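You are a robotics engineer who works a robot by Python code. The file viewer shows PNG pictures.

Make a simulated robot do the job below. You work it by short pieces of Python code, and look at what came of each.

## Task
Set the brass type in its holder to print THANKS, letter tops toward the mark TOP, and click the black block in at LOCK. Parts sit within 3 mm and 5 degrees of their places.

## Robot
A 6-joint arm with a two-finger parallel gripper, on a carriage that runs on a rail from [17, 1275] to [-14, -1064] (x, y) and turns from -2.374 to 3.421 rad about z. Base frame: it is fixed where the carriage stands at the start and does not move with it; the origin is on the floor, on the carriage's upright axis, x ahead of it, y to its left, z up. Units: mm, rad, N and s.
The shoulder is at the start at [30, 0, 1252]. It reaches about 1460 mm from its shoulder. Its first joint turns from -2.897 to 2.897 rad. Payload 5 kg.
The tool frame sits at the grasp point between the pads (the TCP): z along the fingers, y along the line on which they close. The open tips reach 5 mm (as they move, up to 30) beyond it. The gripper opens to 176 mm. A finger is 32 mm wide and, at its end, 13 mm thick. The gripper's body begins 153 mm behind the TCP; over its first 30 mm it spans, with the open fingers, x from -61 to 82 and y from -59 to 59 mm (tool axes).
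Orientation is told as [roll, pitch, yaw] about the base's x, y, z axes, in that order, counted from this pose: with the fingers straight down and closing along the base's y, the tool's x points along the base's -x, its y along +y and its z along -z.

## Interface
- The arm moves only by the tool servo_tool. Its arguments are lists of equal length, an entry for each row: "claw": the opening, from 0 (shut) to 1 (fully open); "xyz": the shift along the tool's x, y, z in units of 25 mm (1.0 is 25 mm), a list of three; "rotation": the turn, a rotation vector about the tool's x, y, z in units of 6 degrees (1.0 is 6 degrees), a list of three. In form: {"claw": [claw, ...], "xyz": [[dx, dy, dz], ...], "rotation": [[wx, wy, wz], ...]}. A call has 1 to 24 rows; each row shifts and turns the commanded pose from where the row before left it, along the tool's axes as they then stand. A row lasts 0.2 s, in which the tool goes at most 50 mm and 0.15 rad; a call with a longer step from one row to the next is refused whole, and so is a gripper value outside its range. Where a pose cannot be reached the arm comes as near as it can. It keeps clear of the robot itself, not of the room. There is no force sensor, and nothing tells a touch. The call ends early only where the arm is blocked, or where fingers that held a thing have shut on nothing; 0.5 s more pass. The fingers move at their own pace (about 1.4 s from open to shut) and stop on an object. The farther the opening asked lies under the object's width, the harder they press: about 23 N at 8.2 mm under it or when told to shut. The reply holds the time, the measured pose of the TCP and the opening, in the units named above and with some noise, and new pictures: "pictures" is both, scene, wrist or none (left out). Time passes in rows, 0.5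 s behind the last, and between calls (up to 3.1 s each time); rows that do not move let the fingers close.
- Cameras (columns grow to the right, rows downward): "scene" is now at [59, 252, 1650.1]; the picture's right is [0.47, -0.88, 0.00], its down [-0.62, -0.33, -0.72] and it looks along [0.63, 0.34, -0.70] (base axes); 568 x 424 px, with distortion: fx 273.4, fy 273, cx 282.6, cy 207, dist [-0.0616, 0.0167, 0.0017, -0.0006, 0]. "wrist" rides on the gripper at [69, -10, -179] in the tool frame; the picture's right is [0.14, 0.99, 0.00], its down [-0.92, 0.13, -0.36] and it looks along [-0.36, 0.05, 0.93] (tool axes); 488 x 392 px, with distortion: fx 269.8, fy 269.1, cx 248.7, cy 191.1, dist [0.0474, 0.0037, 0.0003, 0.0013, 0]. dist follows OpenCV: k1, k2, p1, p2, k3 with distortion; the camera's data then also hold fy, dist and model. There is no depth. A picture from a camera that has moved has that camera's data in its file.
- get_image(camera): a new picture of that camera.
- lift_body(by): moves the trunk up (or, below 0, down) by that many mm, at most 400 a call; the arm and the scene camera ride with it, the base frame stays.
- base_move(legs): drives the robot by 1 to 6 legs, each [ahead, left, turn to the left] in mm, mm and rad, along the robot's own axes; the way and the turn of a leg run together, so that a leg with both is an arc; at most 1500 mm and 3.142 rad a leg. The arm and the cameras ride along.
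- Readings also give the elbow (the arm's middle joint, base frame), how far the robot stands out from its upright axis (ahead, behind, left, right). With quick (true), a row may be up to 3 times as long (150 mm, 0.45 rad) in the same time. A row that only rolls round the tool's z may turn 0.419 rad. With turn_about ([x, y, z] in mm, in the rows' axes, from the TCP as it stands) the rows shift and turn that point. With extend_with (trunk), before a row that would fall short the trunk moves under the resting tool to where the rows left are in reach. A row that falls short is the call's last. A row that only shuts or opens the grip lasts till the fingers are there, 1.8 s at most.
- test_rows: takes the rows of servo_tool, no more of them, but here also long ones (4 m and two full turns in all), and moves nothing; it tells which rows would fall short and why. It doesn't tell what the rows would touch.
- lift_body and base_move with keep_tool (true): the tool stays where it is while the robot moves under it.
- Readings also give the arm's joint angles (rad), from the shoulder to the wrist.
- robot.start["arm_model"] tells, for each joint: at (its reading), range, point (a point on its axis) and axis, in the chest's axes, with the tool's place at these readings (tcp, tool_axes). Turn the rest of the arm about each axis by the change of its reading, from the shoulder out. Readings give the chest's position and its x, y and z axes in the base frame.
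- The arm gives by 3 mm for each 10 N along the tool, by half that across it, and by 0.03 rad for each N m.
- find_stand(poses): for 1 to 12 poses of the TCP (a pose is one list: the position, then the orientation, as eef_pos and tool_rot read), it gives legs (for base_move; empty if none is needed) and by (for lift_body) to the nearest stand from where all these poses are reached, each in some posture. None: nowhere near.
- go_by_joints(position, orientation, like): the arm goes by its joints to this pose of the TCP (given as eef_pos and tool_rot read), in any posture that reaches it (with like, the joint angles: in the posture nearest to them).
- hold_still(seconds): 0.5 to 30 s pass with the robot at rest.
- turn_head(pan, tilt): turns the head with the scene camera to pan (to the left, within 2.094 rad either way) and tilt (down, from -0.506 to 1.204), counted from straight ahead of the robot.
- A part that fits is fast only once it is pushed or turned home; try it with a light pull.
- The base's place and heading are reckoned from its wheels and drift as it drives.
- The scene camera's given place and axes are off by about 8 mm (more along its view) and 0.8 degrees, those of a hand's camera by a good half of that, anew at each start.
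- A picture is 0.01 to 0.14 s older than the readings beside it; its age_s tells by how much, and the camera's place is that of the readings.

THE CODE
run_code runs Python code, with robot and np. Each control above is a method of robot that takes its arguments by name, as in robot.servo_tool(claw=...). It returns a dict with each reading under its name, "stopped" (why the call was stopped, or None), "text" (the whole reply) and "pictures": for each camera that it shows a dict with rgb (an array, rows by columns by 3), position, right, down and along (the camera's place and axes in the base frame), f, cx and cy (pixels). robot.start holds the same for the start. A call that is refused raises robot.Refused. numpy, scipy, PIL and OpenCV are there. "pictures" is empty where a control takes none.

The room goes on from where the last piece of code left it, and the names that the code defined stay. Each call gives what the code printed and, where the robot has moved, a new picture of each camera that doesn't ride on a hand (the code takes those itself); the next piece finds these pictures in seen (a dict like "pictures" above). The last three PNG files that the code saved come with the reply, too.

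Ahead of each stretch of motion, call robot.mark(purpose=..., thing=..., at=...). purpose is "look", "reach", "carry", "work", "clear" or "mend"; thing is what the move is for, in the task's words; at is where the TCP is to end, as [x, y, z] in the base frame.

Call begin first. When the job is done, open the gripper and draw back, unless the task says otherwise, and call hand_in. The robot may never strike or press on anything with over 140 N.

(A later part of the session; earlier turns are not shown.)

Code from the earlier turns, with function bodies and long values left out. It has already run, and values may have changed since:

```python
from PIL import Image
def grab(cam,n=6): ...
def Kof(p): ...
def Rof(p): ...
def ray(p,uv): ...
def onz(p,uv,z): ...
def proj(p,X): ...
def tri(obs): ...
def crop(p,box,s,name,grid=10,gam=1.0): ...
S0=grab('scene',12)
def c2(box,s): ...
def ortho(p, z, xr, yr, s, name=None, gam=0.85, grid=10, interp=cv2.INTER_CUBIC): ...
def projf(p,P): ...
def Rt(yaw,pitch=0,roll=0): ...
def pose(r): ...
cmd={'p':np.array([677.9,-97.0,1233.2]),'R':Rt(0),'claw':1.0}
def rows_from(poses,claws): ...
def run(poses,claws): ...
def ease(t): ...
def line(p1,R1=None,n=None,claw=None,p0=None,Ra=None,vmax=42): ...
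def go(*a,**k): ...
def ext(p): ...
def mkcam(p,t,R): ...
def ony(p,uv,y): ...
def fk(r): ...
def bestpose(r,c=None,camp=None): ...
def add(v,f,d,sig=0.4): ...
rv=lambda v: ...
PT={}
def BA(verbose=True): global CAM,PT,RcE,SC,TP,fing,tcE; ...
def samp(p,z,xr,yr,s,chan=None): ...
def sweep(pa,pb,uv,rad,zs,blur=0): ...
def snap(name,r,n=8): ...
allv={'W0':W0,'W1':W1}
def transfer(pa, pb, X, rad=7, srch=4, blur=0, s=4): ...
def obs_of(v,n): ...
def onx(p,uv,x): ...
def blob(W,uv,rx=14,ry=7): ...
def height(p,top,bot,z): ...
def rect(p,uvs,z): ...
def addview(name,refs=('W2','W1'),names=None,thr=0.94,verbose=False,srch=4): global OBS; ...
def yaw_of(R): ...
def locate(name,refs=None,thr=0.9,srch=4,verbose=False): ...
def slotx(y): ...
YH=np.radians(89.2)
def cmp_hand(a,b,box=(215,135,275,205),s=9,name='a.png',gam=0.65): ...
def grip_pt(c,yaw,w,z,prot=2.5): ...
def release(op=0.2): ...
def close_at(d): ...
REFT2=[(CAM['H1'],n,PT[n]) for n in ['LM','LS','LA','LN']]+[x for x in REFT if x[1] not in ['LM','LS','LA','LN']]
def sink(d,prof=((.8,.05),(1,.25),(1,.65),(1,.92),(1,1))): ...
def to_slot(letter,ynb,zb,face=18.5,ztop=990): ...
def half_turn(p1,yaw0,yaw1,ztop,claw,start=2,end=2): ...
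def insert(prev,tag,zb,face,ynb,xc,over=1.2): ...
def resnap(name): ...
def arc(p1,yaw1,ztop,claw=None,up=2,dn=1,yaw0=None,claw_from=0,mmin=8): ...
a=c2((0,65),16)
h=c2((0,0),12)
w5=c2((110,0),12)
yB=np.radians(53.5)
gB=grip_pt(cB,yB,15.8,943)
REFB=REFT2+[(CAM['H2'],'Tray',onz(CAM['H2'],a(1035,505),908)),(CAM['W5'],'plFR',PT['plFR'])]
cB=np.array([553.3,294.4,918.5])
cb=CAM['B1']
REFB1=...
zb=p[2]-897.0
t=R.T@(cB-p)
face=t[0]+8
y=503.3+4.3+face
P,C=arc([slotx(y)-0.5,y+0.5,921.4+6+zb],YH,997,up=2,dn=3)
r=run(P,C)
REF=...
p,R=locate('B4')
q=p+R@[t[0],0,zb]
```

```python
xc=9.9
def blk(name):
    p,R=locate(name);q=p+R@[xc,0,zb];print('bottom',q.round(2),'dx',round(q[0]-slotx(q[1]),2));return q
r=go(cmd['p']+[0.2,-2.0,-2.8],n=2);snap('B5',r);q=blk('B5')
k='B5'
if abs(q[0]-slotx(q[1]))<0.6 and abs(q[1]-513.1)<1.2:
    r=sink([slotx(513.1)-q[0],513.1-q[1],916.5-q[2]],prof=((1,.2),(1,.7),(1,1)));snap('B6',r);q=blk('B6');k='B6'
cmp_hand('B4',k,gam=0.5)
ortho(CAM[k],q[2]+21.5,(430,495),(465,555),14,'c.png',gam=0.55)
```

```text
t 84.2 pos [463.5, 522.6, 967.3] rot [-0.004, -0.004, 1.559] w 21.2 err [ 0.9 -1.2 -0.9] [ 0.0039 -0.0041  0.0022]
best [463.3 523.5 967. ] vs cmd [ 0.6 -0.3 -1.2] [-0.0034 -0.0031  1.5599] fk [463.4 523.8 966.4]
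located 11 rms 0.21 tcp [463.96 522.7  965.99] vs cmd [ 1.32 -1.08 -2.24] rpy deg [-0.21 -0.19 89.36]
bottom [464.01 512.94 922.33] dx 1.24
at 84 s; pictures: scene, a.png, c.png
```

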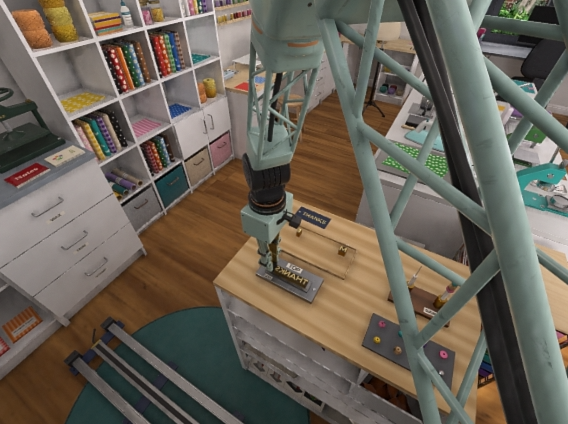

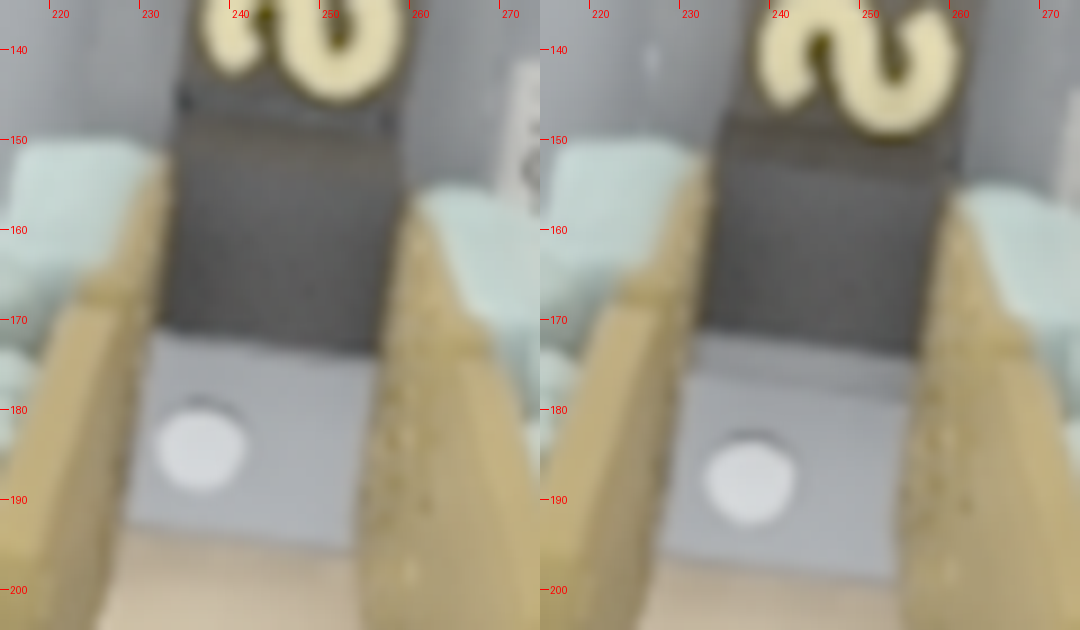

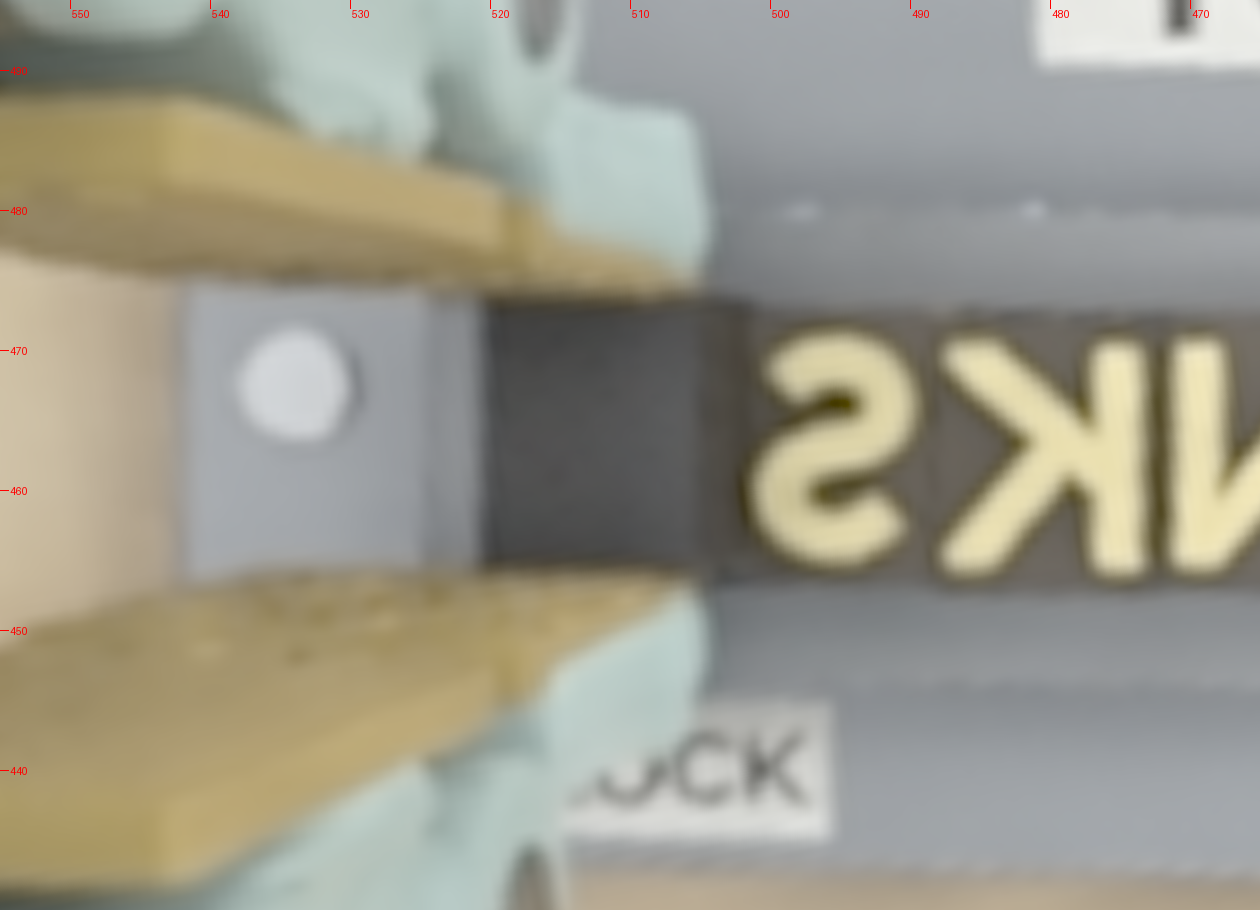

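```python
r=run([(cmd['p']+[-1.1,0.1,0],cmd['R'])],[0.0]);snap('B6',r);q=blk('B6')
k='B6'
if abs(q[0]-slotx(q[1]))<0.55 and abs(q[1]-513.1)<1.3:
    r=sink([slotx(513.1)-q[0],513.1-q[1],916.5-q[2]],prof=((1,.2),(1,.7),(1,1)));snap('B7',r);q=blk('B7');k='B7'
cmp_hand('B4',k,gam=0.5)
ortho(CAM[k],q[2]+21.5,(430,495),(465,555),14,'c.png',gam=0.55)
```

```text
t 84.8 pos [462.2, 522.1, 969.0] rot [-0.004, -0.004, 1.559] w 21.2 err [ 0.7 -1.8  0.8] [ 0.0039 -0.0041  0.0022]
best [462.  523.1 968.5] vs cmd [ 0.5 -0.8  0.3] [-0.0042 -0.004   1.5584] fk [462.  523.2 968.6]
located 11 rms 0.22 tcp [462.36 522.28 967.19] vs cmd [ 0.82 -1.61 -1.03] rpy deg [-0.25 -0.25 89.29]
bottom [462.43 512.57 923.53] dx -0.34
t 85.7 pos [462.1, 523.3, 959.8] rot [-0.004, -0.002, 1.559] w 21.2 err [ 0.2 -1.1 -1.4] [ 0.0019 -0.004   0.0022]
best [462.4 524.  960.3] vs cmd [ 0.5 -0.4 -0.9] [-0.0039 -0.0025  1.5584] fk [462.8 524.  960. ]
located 11 rms 0.25 tcp [462.44 523.27 959.18] vs cmd [ 0.56 -1.15 -2.02] rpy deg [-0.23 -0.16 89.29]
bottom [462.5  513.49 915.53] dx -0.28
at 86 s; pictures: scene, a.png, c.png
```

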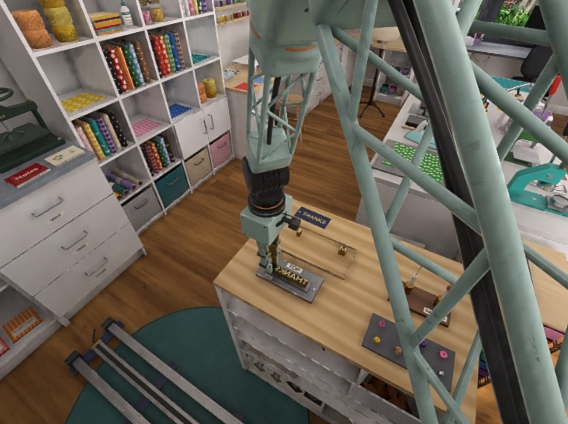

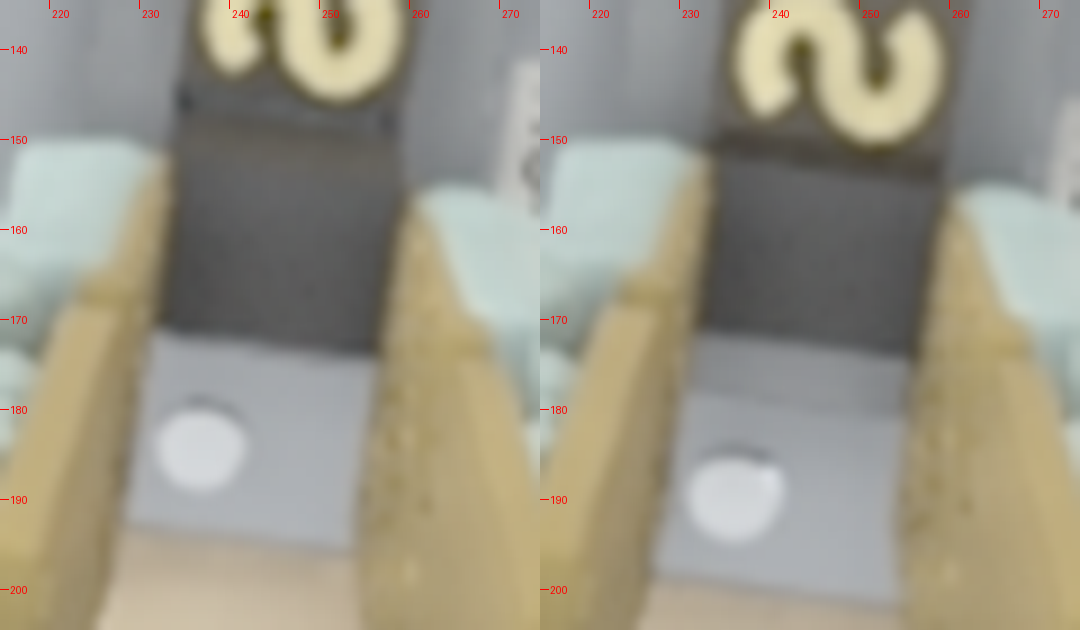

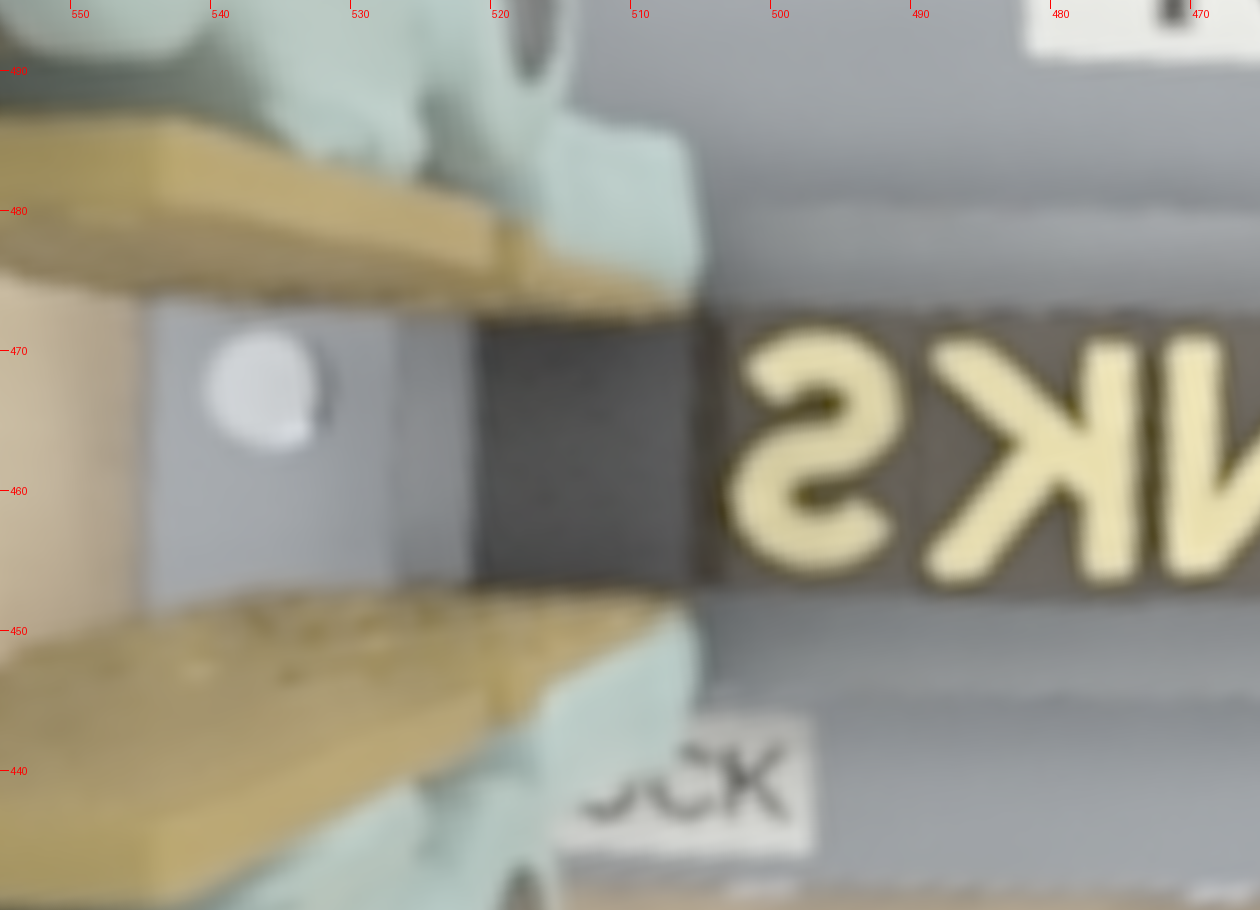

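```python
robot.mark(purpose='work',thing='black block',at=[462.7,523.2,956.6])
z_in=cmd['p'][2]
r=sink([0.1,0,-8.5],prof=((1,.2),(1,.5),(1,.8),(1,1),(1,1)));snap('B8',r);q=blk('B8')
cmp_hand('B7','B8',gam=0.5)
ortho(CAM['B8'],935,(430,495),(465,555),14,'c.png',gam=0.55)
```

```text
t 86.7 pos [461.8, 524.0, 958.3] rot [-0.003, 0.002, 1.559] w 21.2 err [-0.2 -0.4  5.6] [-0.002  -0.003   0.0022]
best [462.  524.2 956.2] vs cmd [ 0.  -0.2  3.5] [-0.0026  0.0024  1.5587] fk [462.  524.1 956.7]
located 11 rms 0.22 tcp [462.81 523.52 956.24] vs cmd [ 0.82 -0.89  3.54] rpy deg [-0.16  0.12 89.3 ]
bottom [462.81 513.53 912.63] dx 0.03
at 87 s; pictures: scene, a.png, c.png
```

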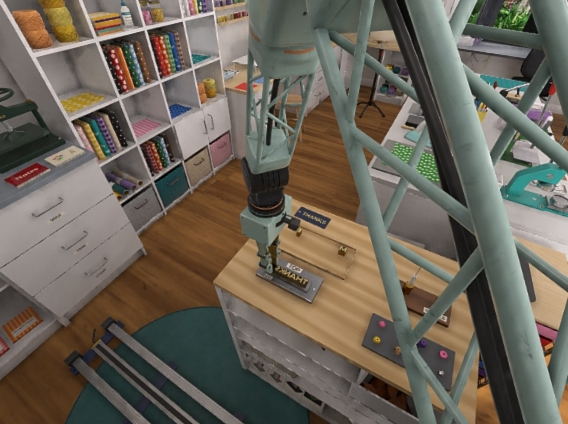

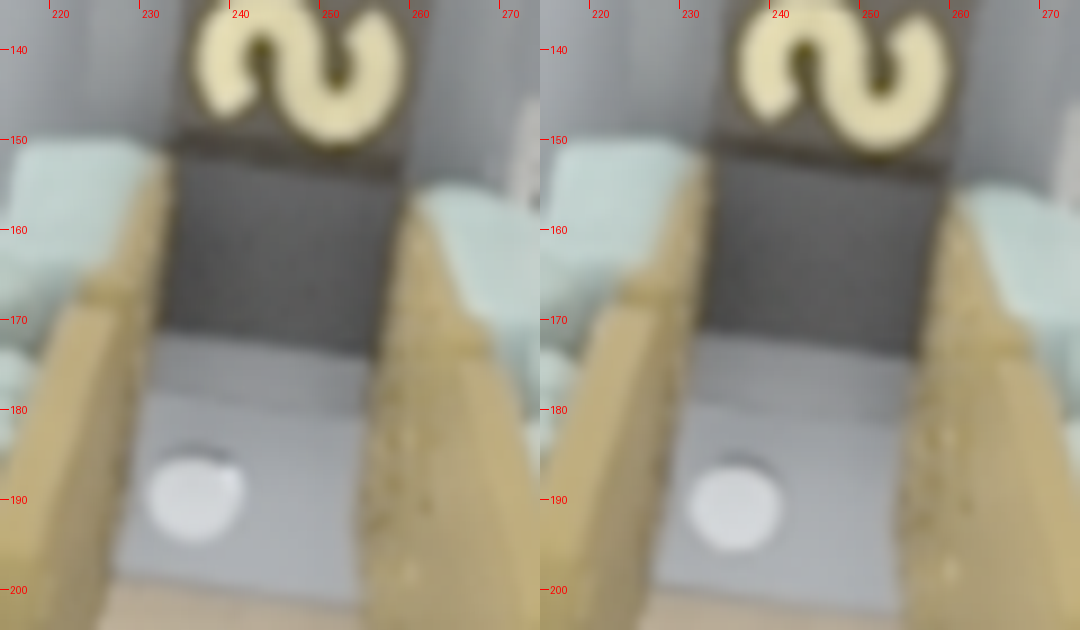

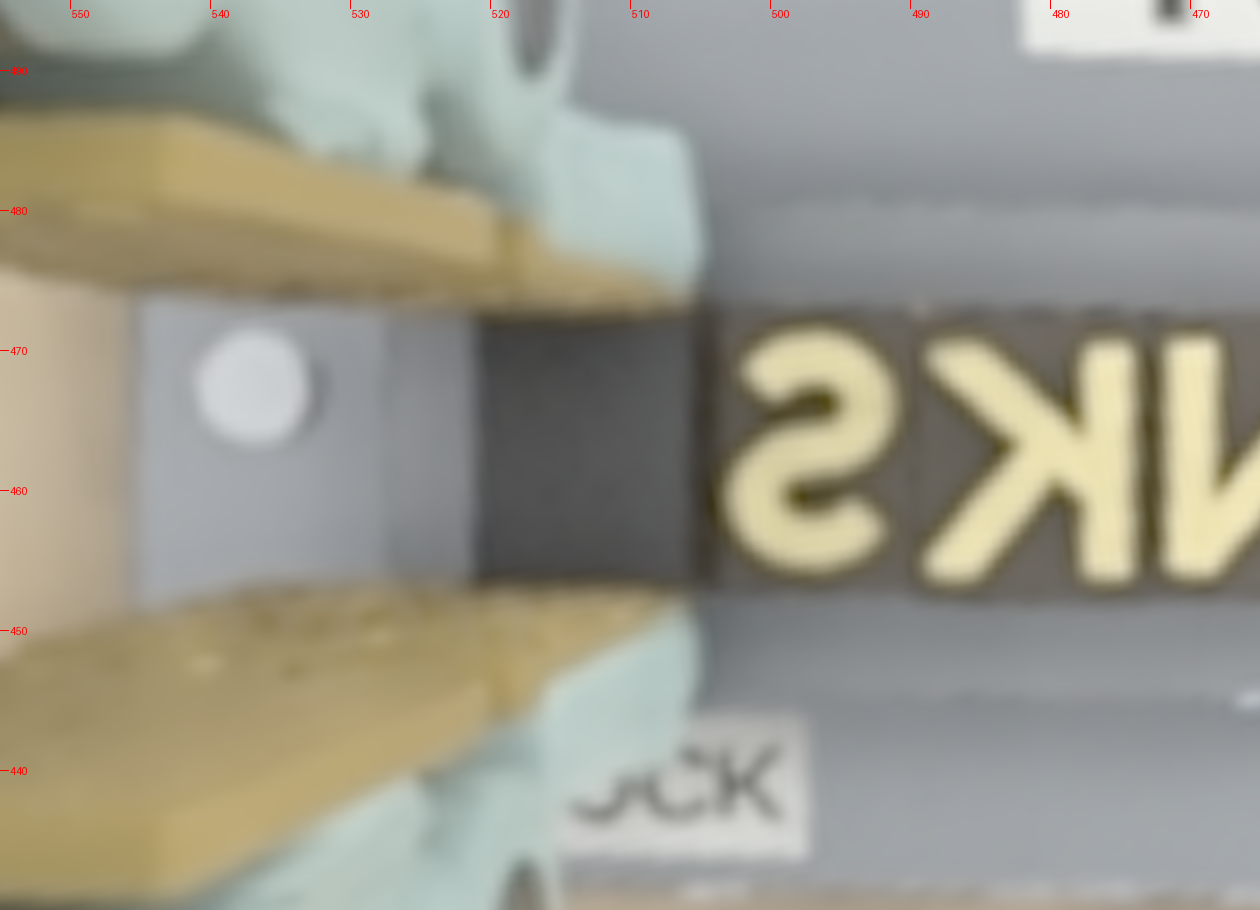

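```python
robot.mark(purpose='work',thing='black block',at=[462.7,523.2,959.0])
r=sink([0,0,8.3],prof=((1,.3),(1,.7),(1,.92),(1,1)));snap('B9',r);q=blk('B9')
cmp_hand('B8','B9',gam=0.5)
```

```text
t 87.9 pos [461.0, 521.8, 960.7] rot [-0.004, -0.002, 1.559] w 21.2 err [-1.  -2.6 -0.3] [ 0.0019 -0.004   0.0022]
best [462.1 523.1 960.6] vs cmd [ 0.1 -1.3 -0.4] [-4.0000e-03 -1.4000e-03  1.5582e+00] fk [462.7 523.  960.3]
located 11 rms 0.24 tcp [462.45 523.17 959.67] vs cmd [ 0.47 -1.25 -1.33] rpy deg [-0.24 -0.1  89.28]
bottom [462.51 513.34 916.03] dx -0.26
at 88 s; pictures: scene, a.png
```

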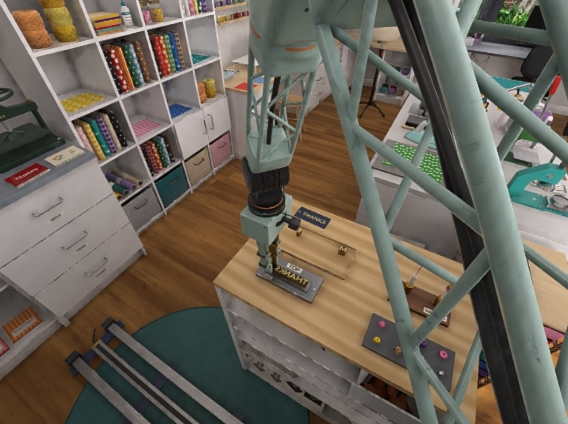

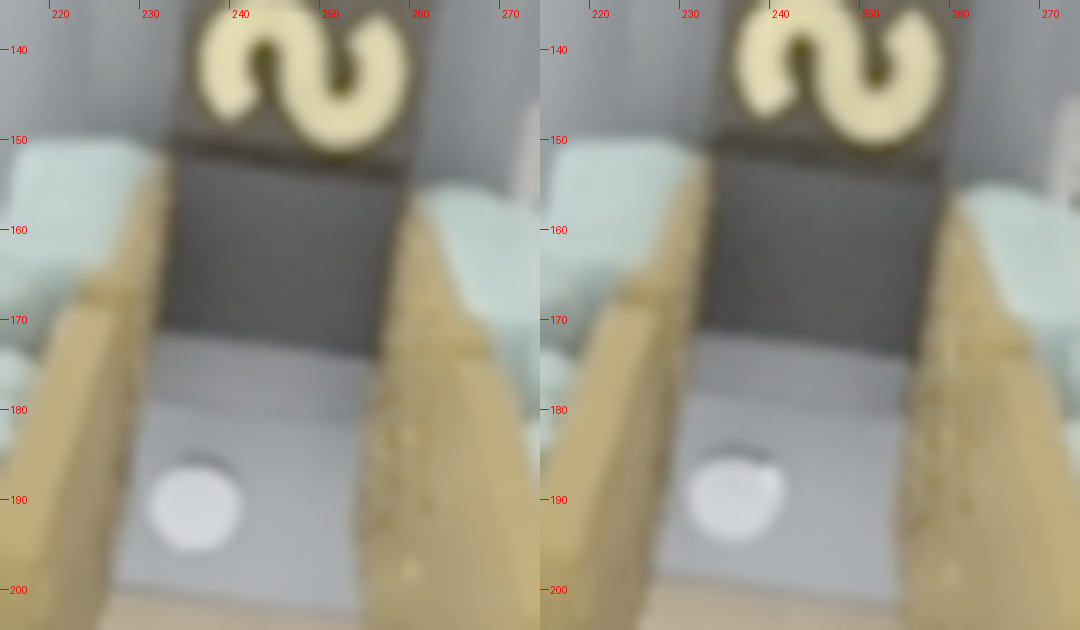

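```python
robot.mark(purpose='work',thing='black block',at=[462.8,524.0,956.6])
c0=cmd['p'].copy()
P1,C1=line(c0+[0,0,22],n=4);P2,C2=line(c0+[0.1,0.8,8.6],p0=c0+[0,0,22],n=4)
r=run(P1+P2,C1+C2);snap('B10',r);q=blk('B10')
cmp_hand('B9','B10',gam=0.5)
ortho(CAM['B10'],q[2]+21.5,(430,495),(465,555),14,'c.png',gam=0.55)
```

```text
t 89.7 pos [461.0, 523.3, 968.0] rot [0.001, 0.0, 1.558] w 21.2 err [-1.1 -1.9 -1.6] [0.     0.001  0.0012]
best [461.6 524.6 969.2] vs cmd [-0.5 -0.6 -0.4] [-0.      0.      1.5584] fk [461.6 524.9 969.6]
located 10 rms 0.19 tcp [461.77 523.73 968.15] vs cmd [-0.32 -1.48 -1.45] rpy deg [-0.000e+00 -2.000e-02  8.929e+01]
bottom [461.65 513.85 924.52] dx -1.13
at 90 s; pictures: scene, a.png, c.png
```

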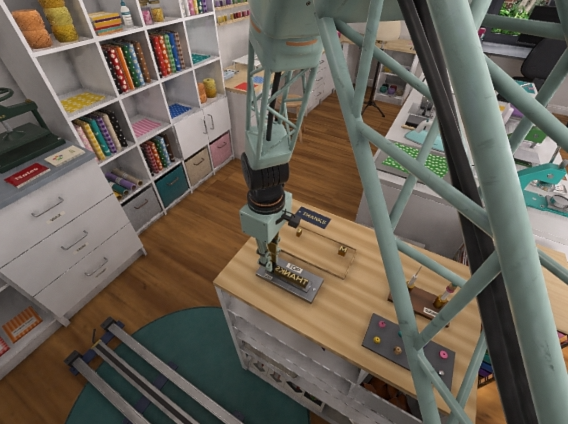

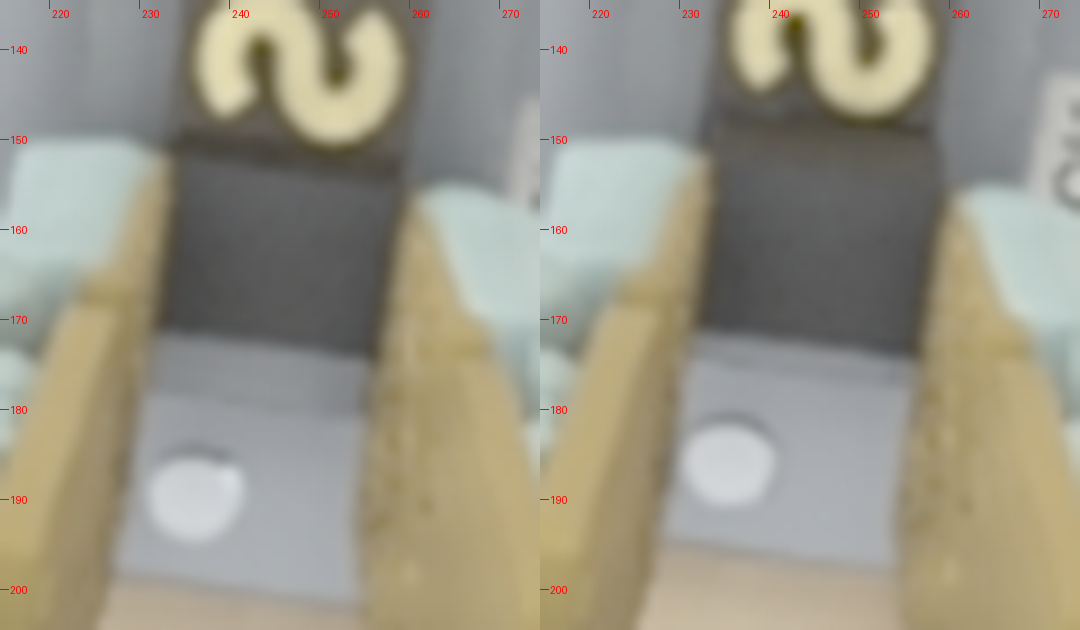

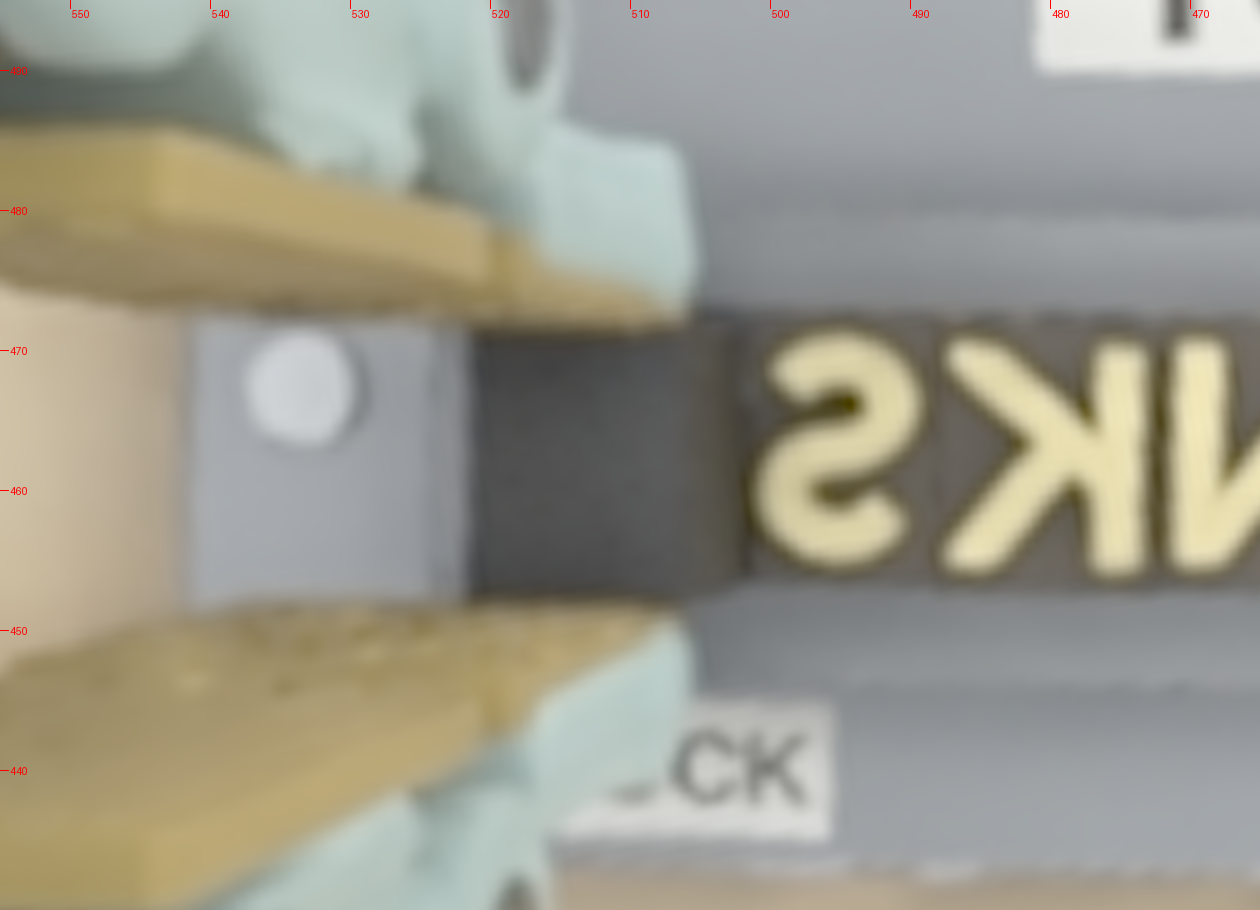

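```python
r=go(cmd['p']+[0.7,0.1,-1.3],n=2);snap('B11',r);q=blk('B11')
k='B11'
if abs(q[0]-slotx(q[1]))<0.55 and abs(q[1]-513.6)<0.9:
    r=sink([slotx(514)-q[0],514.1-q[1],916.5-q[2]],prof=((1,.2),(1,.7),(1,1)));snap('B12',r);q=blk('B12');k='B12'
cmp_hand('B10',k,gam=0.5)
```

```text
t 90.6 pos [461.3, 523.4, 966.4] rot [0.001, 0.0, 1.558] w 21.2 err [-1.5 -1.9 -1.9] [0.     0.001  0.0012]
best [462.5 524.3 966.5] vs cmd [-0.3 -1.  -1.8] [3.0000e-04 4.0000e-04 1.5579e+00] fk [462.9 524.3 965.7]
located 11 rms 0.22 tcp [462.84 524.13 965.81] vs cmd [ 0.05 -1.18 -2.49] rpy deg [ 0.    0.   89.27]
bottom [462.71 514.23 922.19] dx -0.08
t 91.6 pos [461.6, 523.2, 961.8] rot [0.001, 0.0, 1.558] w 21.2 err [-1.3 -2.  -0.8] [0.     0.001  0.0012]
best [462.4 524.1 961.6] vs cmd [-0.5 -1.1 -1. ] [4.0000e-04 8.0000e-04 1.5579e+00] fk [462.6 523.7 961. ]
located 11 rms 0.27 tcp [462.67 523.77 960.89] vs cmd [-0.2  -1.41 -1.72] rpy deg [0.000e+00 2.000e-02 8.926e+01]
bottom [462.53 513.85 917.27] dx -0.25
at 92 s; pictures: scene, a.png
```

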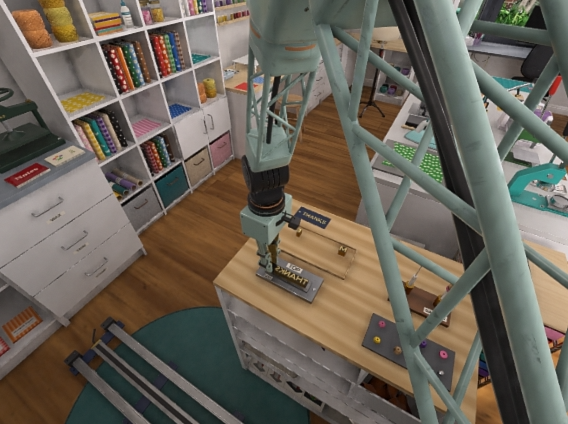

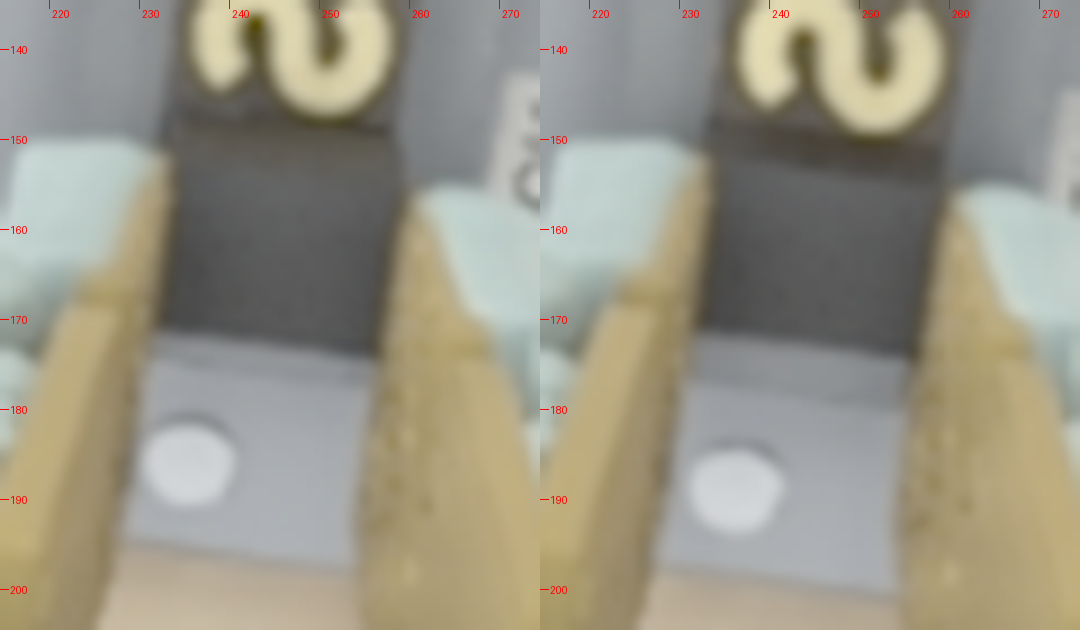

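```python
robot.mark(purpose='work',thing='black block',at=[462.8,524.0,956.4])
r=sink([0.1,0.3,-13.8],prof=((1,.15),(1,.4),(1,.7),(1,.9),(1,1),(1,1)));snap('B13',r);q=blk('B13')
cmp_hand('B8','B13',gam=0.5)
print(cmd['p'])
```

```text
t 92.8 pos [462.2, 523.9, 957.7] rot [-0.002, 0.011, 1.556] w 21.2 err [-0.8 -1.6  8.9] [-0.011  -0.0018 -0.0008]
best [462.9 524.5 955.9] vs cmd [-0.  -1.   7.1] [-0.0019  0.0103  1.5563] fk [463.2 524.3 958.1]
located 11 rms 0.19 tcp [462.92 523.78 956.07] vs cmd [-0.04 -1.7   7.27] rpy deg [-0.12  0.57 89.2 ]
bottom [462.87 513.45 912.55] dx 0.09
[462.96140051 525.48262667 948.80848218]
at 93 s; pictures: scene, a.png
```

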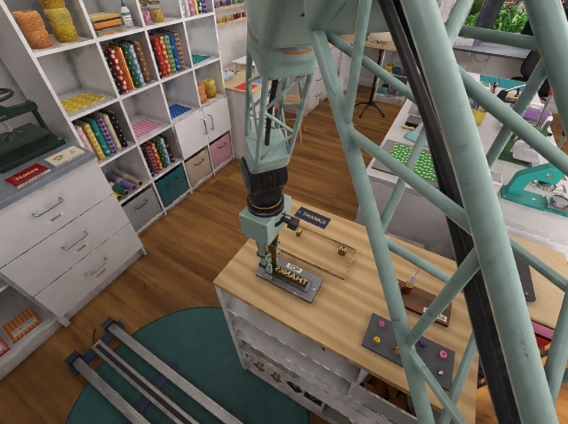

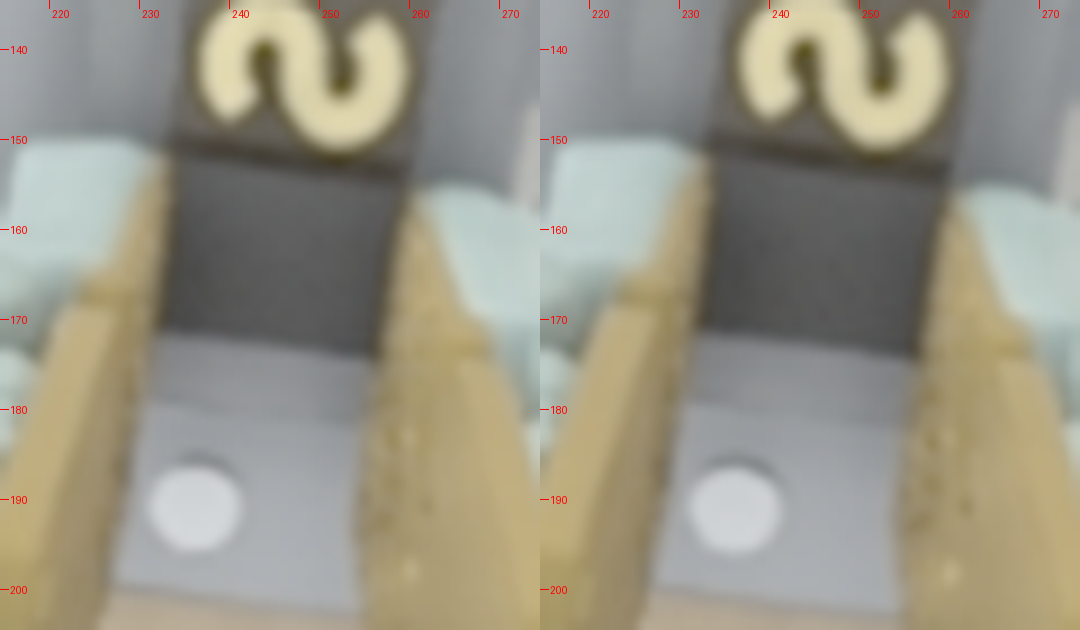

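```python
robot.mark(purpose='work',thing='black block',at=[462.9,523.6,957.3])
r=sink([0,-0.3,958.7-cmd['p'][2]],prof=((1,.2),(1,.55),(1,.8),(1,.93),(1,1)));snap('B14',r);q=blk('B14')
cmp_hand('B13','B14',gam=0.5)
```

```text
t 93.9 pos [462.0, 523.7, 957.8] rot [-0.001, 0.006, 1.559] w 21.2 err [-1.  -1.5 -0.9] [-0.006  -0.0009  0.0022]
best [462.5 524.  958. ] vs cmd [-0.5 -1.2 -0.7] [-0.0019  0.0055  1.5591] fk [462.4 523.5 957.6]
located 11 rms 0.22 tcp [462.79 523.6  956.4 ] vs cmd [-0.17 -1.59 -2.3 ] rpy deg [-0.12  0.29 89.32]
bottom [462.76 513.48 912.83] dx -0.01
at 94 s; pictures: scene, a.png
```

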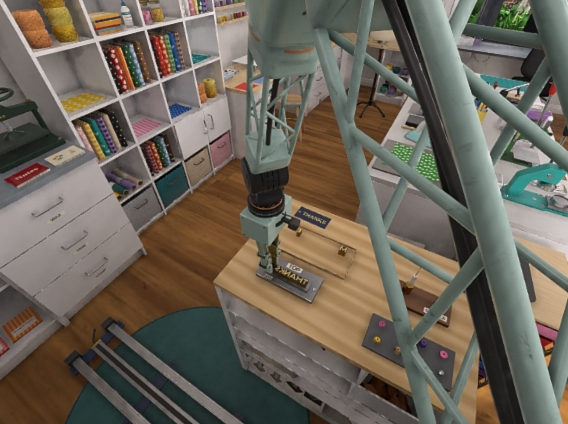

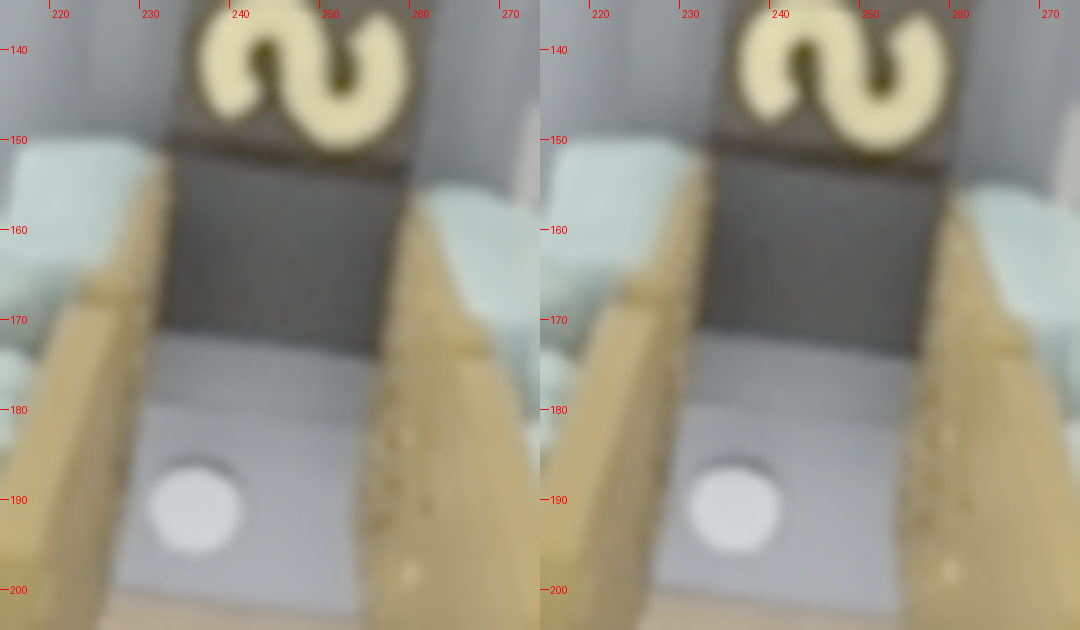

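```python
r=go(cmd['p']+[0,0,1.0],n=2);snap('B15',r);q=blk('B15')
cmp_hand('B14','B15',gam=0.5)
```

```text
t 94.4 pos [462.1, 523.6, 957.8] rot [0.001, 0.004, 1.559] w 21.2 err [-0.9 -1.6 -1.9] [-0.004   0.0011  0.0022]
best [462.7 523.8 958.1] vs cmd [-0.2 -1.3 -1.6] [2.0000e-04 3.8000e-03 1.5593e+00] fk [462.9 523.3 957.3]
located 11 rms 0.22 tcp [462.89 523.53 956.42] vs cmd [-0.07 -1.65 -3.28] rpy deg [ 0.    0.19 89.33]
bottom [462.78 513.48 912.83] dx 0.0
at 94 s; pictures: scene, a.png
```

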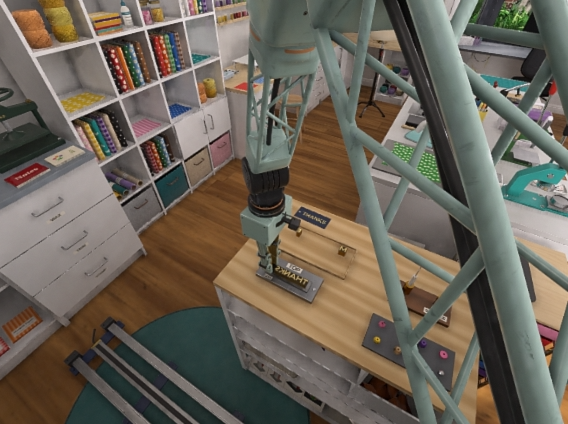

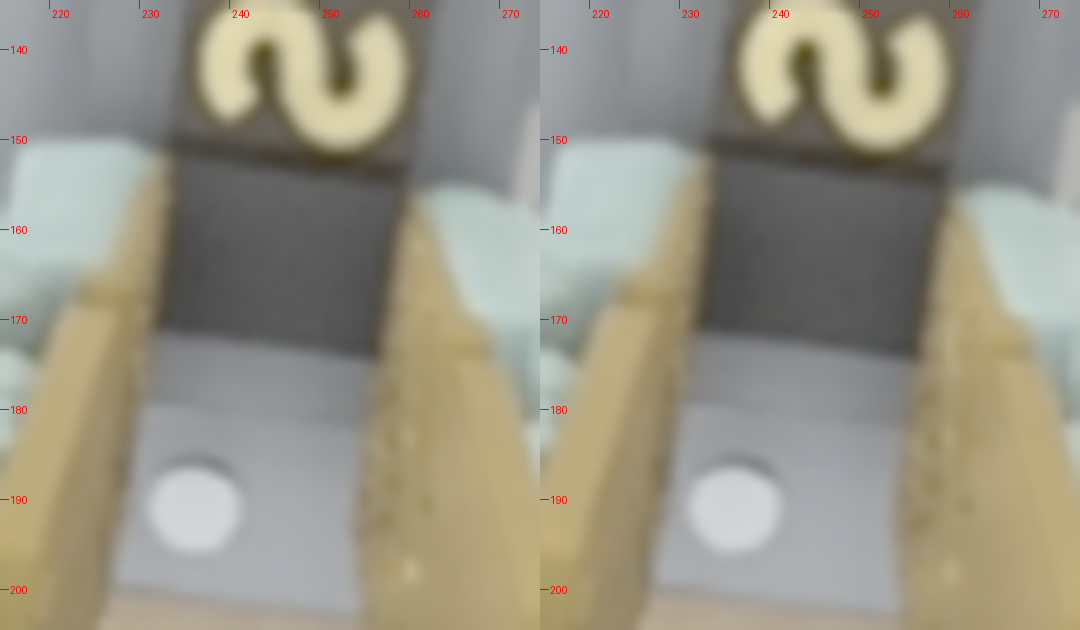

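```python
robot.mark(purpose='clear',thing='black block',at=[463,525,1060])
r=release(0.22);snap('F0',r);locate('F0')
ortho(CAM['F0'],935,(430,495),(465,555),14,'a.png',gam=0.55)
r=go([463,525,1060],claw=0.22,n=6)
snap('F1',r);locate('F1')
crop(allv['F1'],(120,0,380,220),5,'b.png',grid=20)
ortho(CAM['F1'],935,(415,525),(355,565),7,'c.png',gam=0.7)
```

```text
t 95.2 pos [461.9, 523.1, 959.0] rot [-0.004, 0.002, 1.561] w 39.1 err [-1.1 -2.1 -0.7] [-0.002  -0.004   0.0042]
best [462.6 524.2 958.9] vs cmd [-0.4 -1.  -0.8] [-0.0037  0.0019  1.5601] fk [462.5 524.1 958.7]
located 12 rms 0.63 tcp [462.8  523.39 957.44] vs cmd [-0.16 -1.79 -2.26] rpy deg [-0.22  0.09 89.38]
t 96.9 pos [461.6, 522.3, 1062.0] rot [-0.004, 0.002, 1.561] w 39.1 err [-1.4 -2.7  2. ] [-0.002  -0.004   0.0042]
best [ 462.5  522.9 1061.3] vs cmd [-0.5 -2.1  1.3] [-0.0034  0.0023  1.56  ] fk [ 462.5  522.1 1061.2]
located 16 rms 0.41 tcp [ 463.03  523.49 1060.64] vs cmd [ 0.03 -1.51  0.64] rpy deg [-0.22  0.11 89.38]
at 97 s; pictures: scene, a.png, b.png, c.png
```

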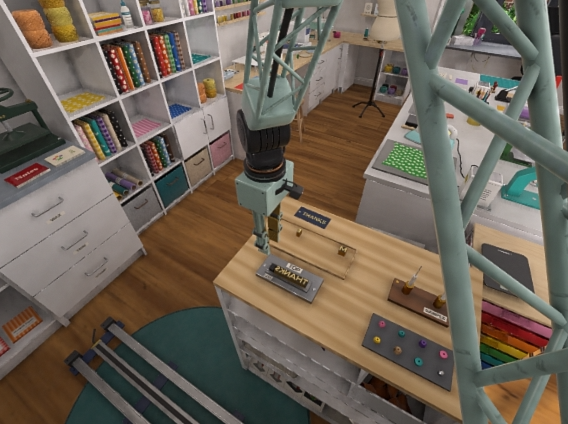

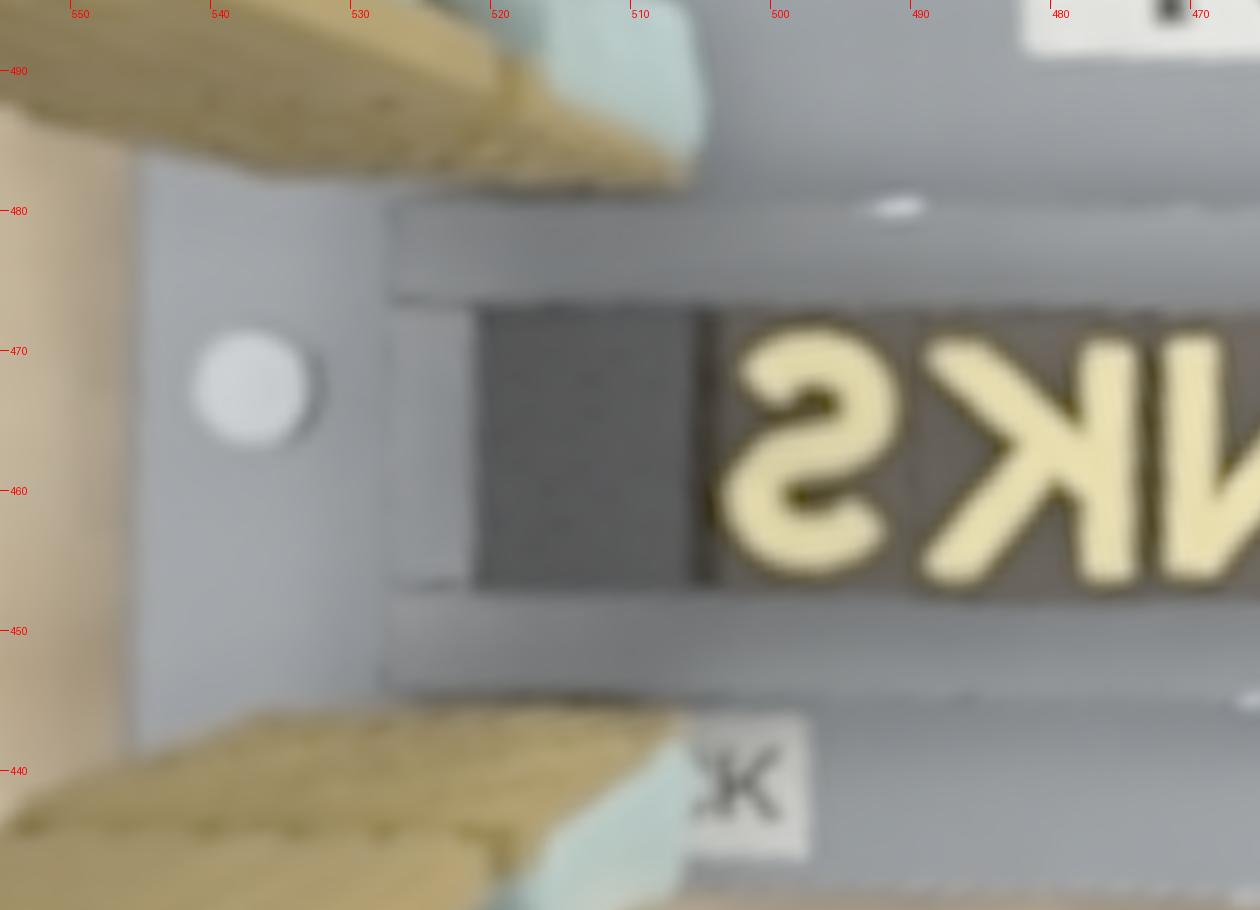

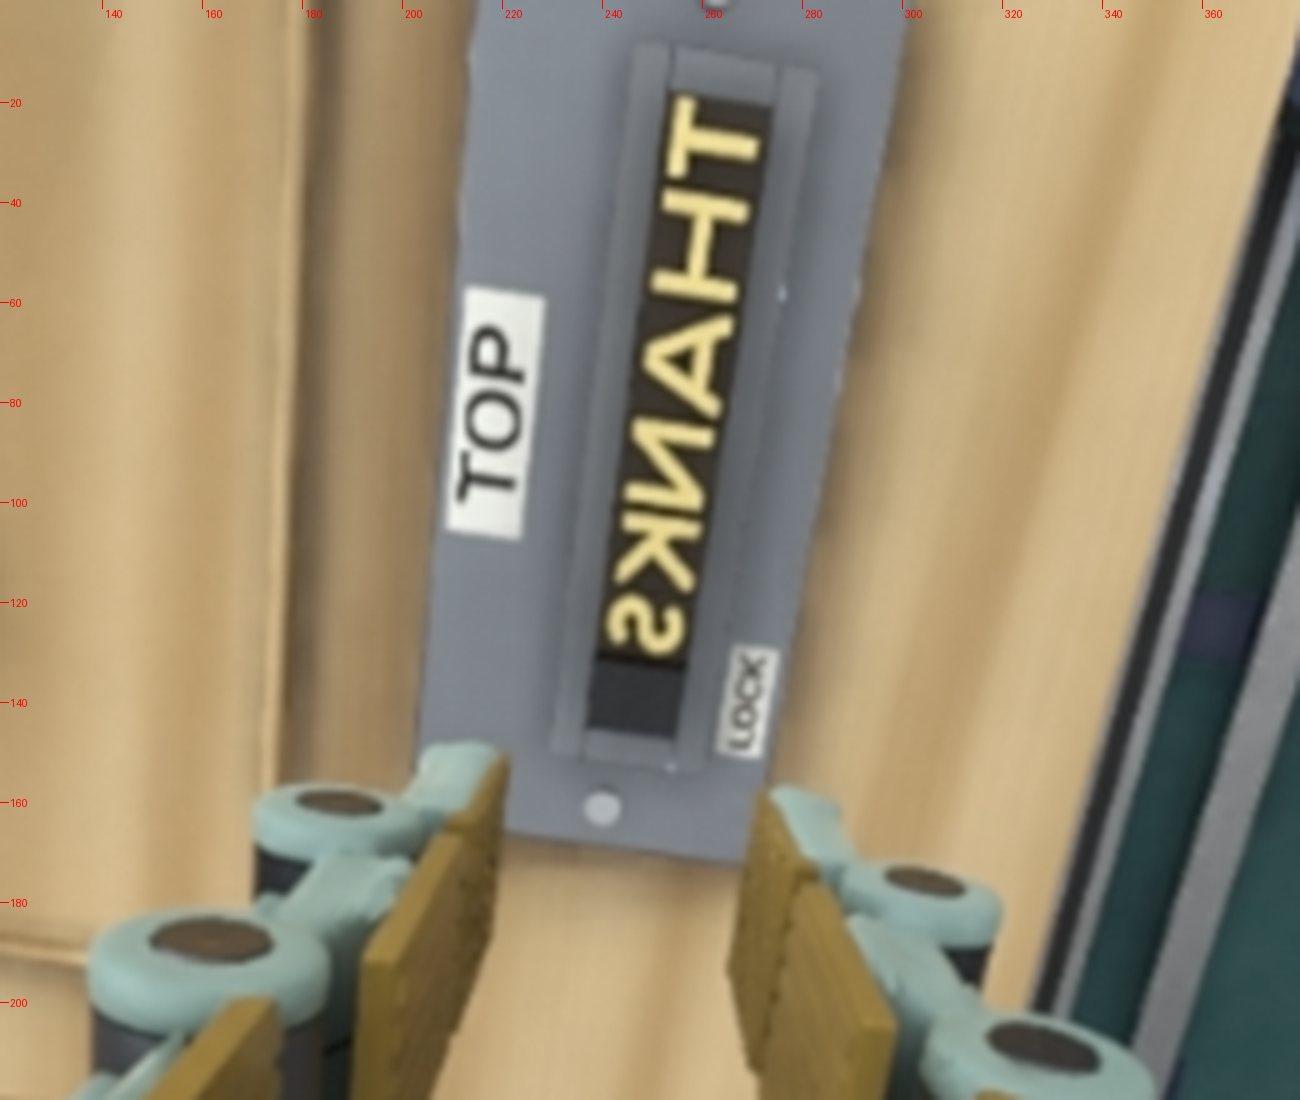

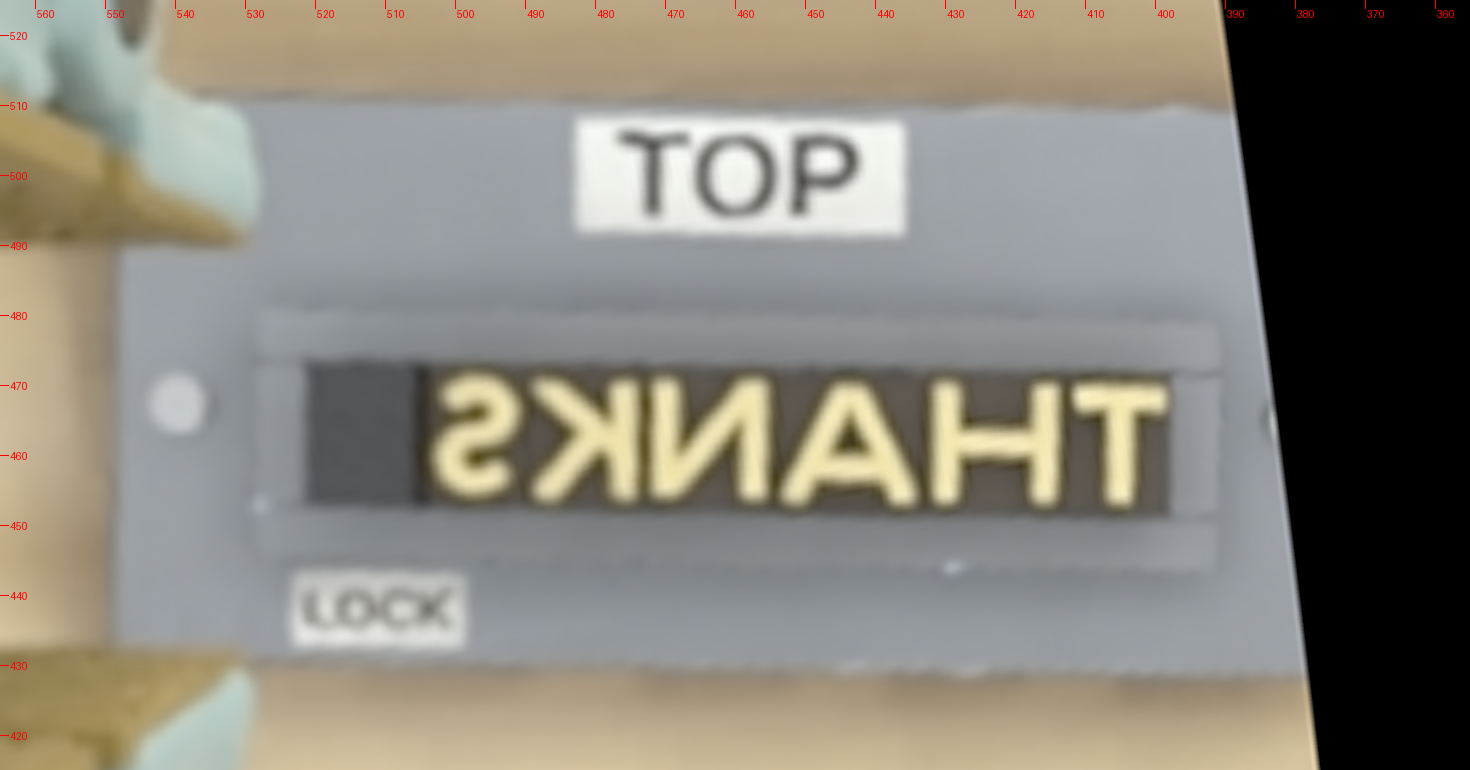

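```python
SF_=grab('scene',10)
ims=[crop(s_,(230,190,480,400),3,'t.png',grid=0) for s_ in (S0,SF_)]
o=Image.new('RGB',(1500,630));o.paste(ims[0],(0,0));o.paste(ims[1],(750,0));o.save('a.png')
```

```text
at 97 s; pictures: t.png, a.png
```

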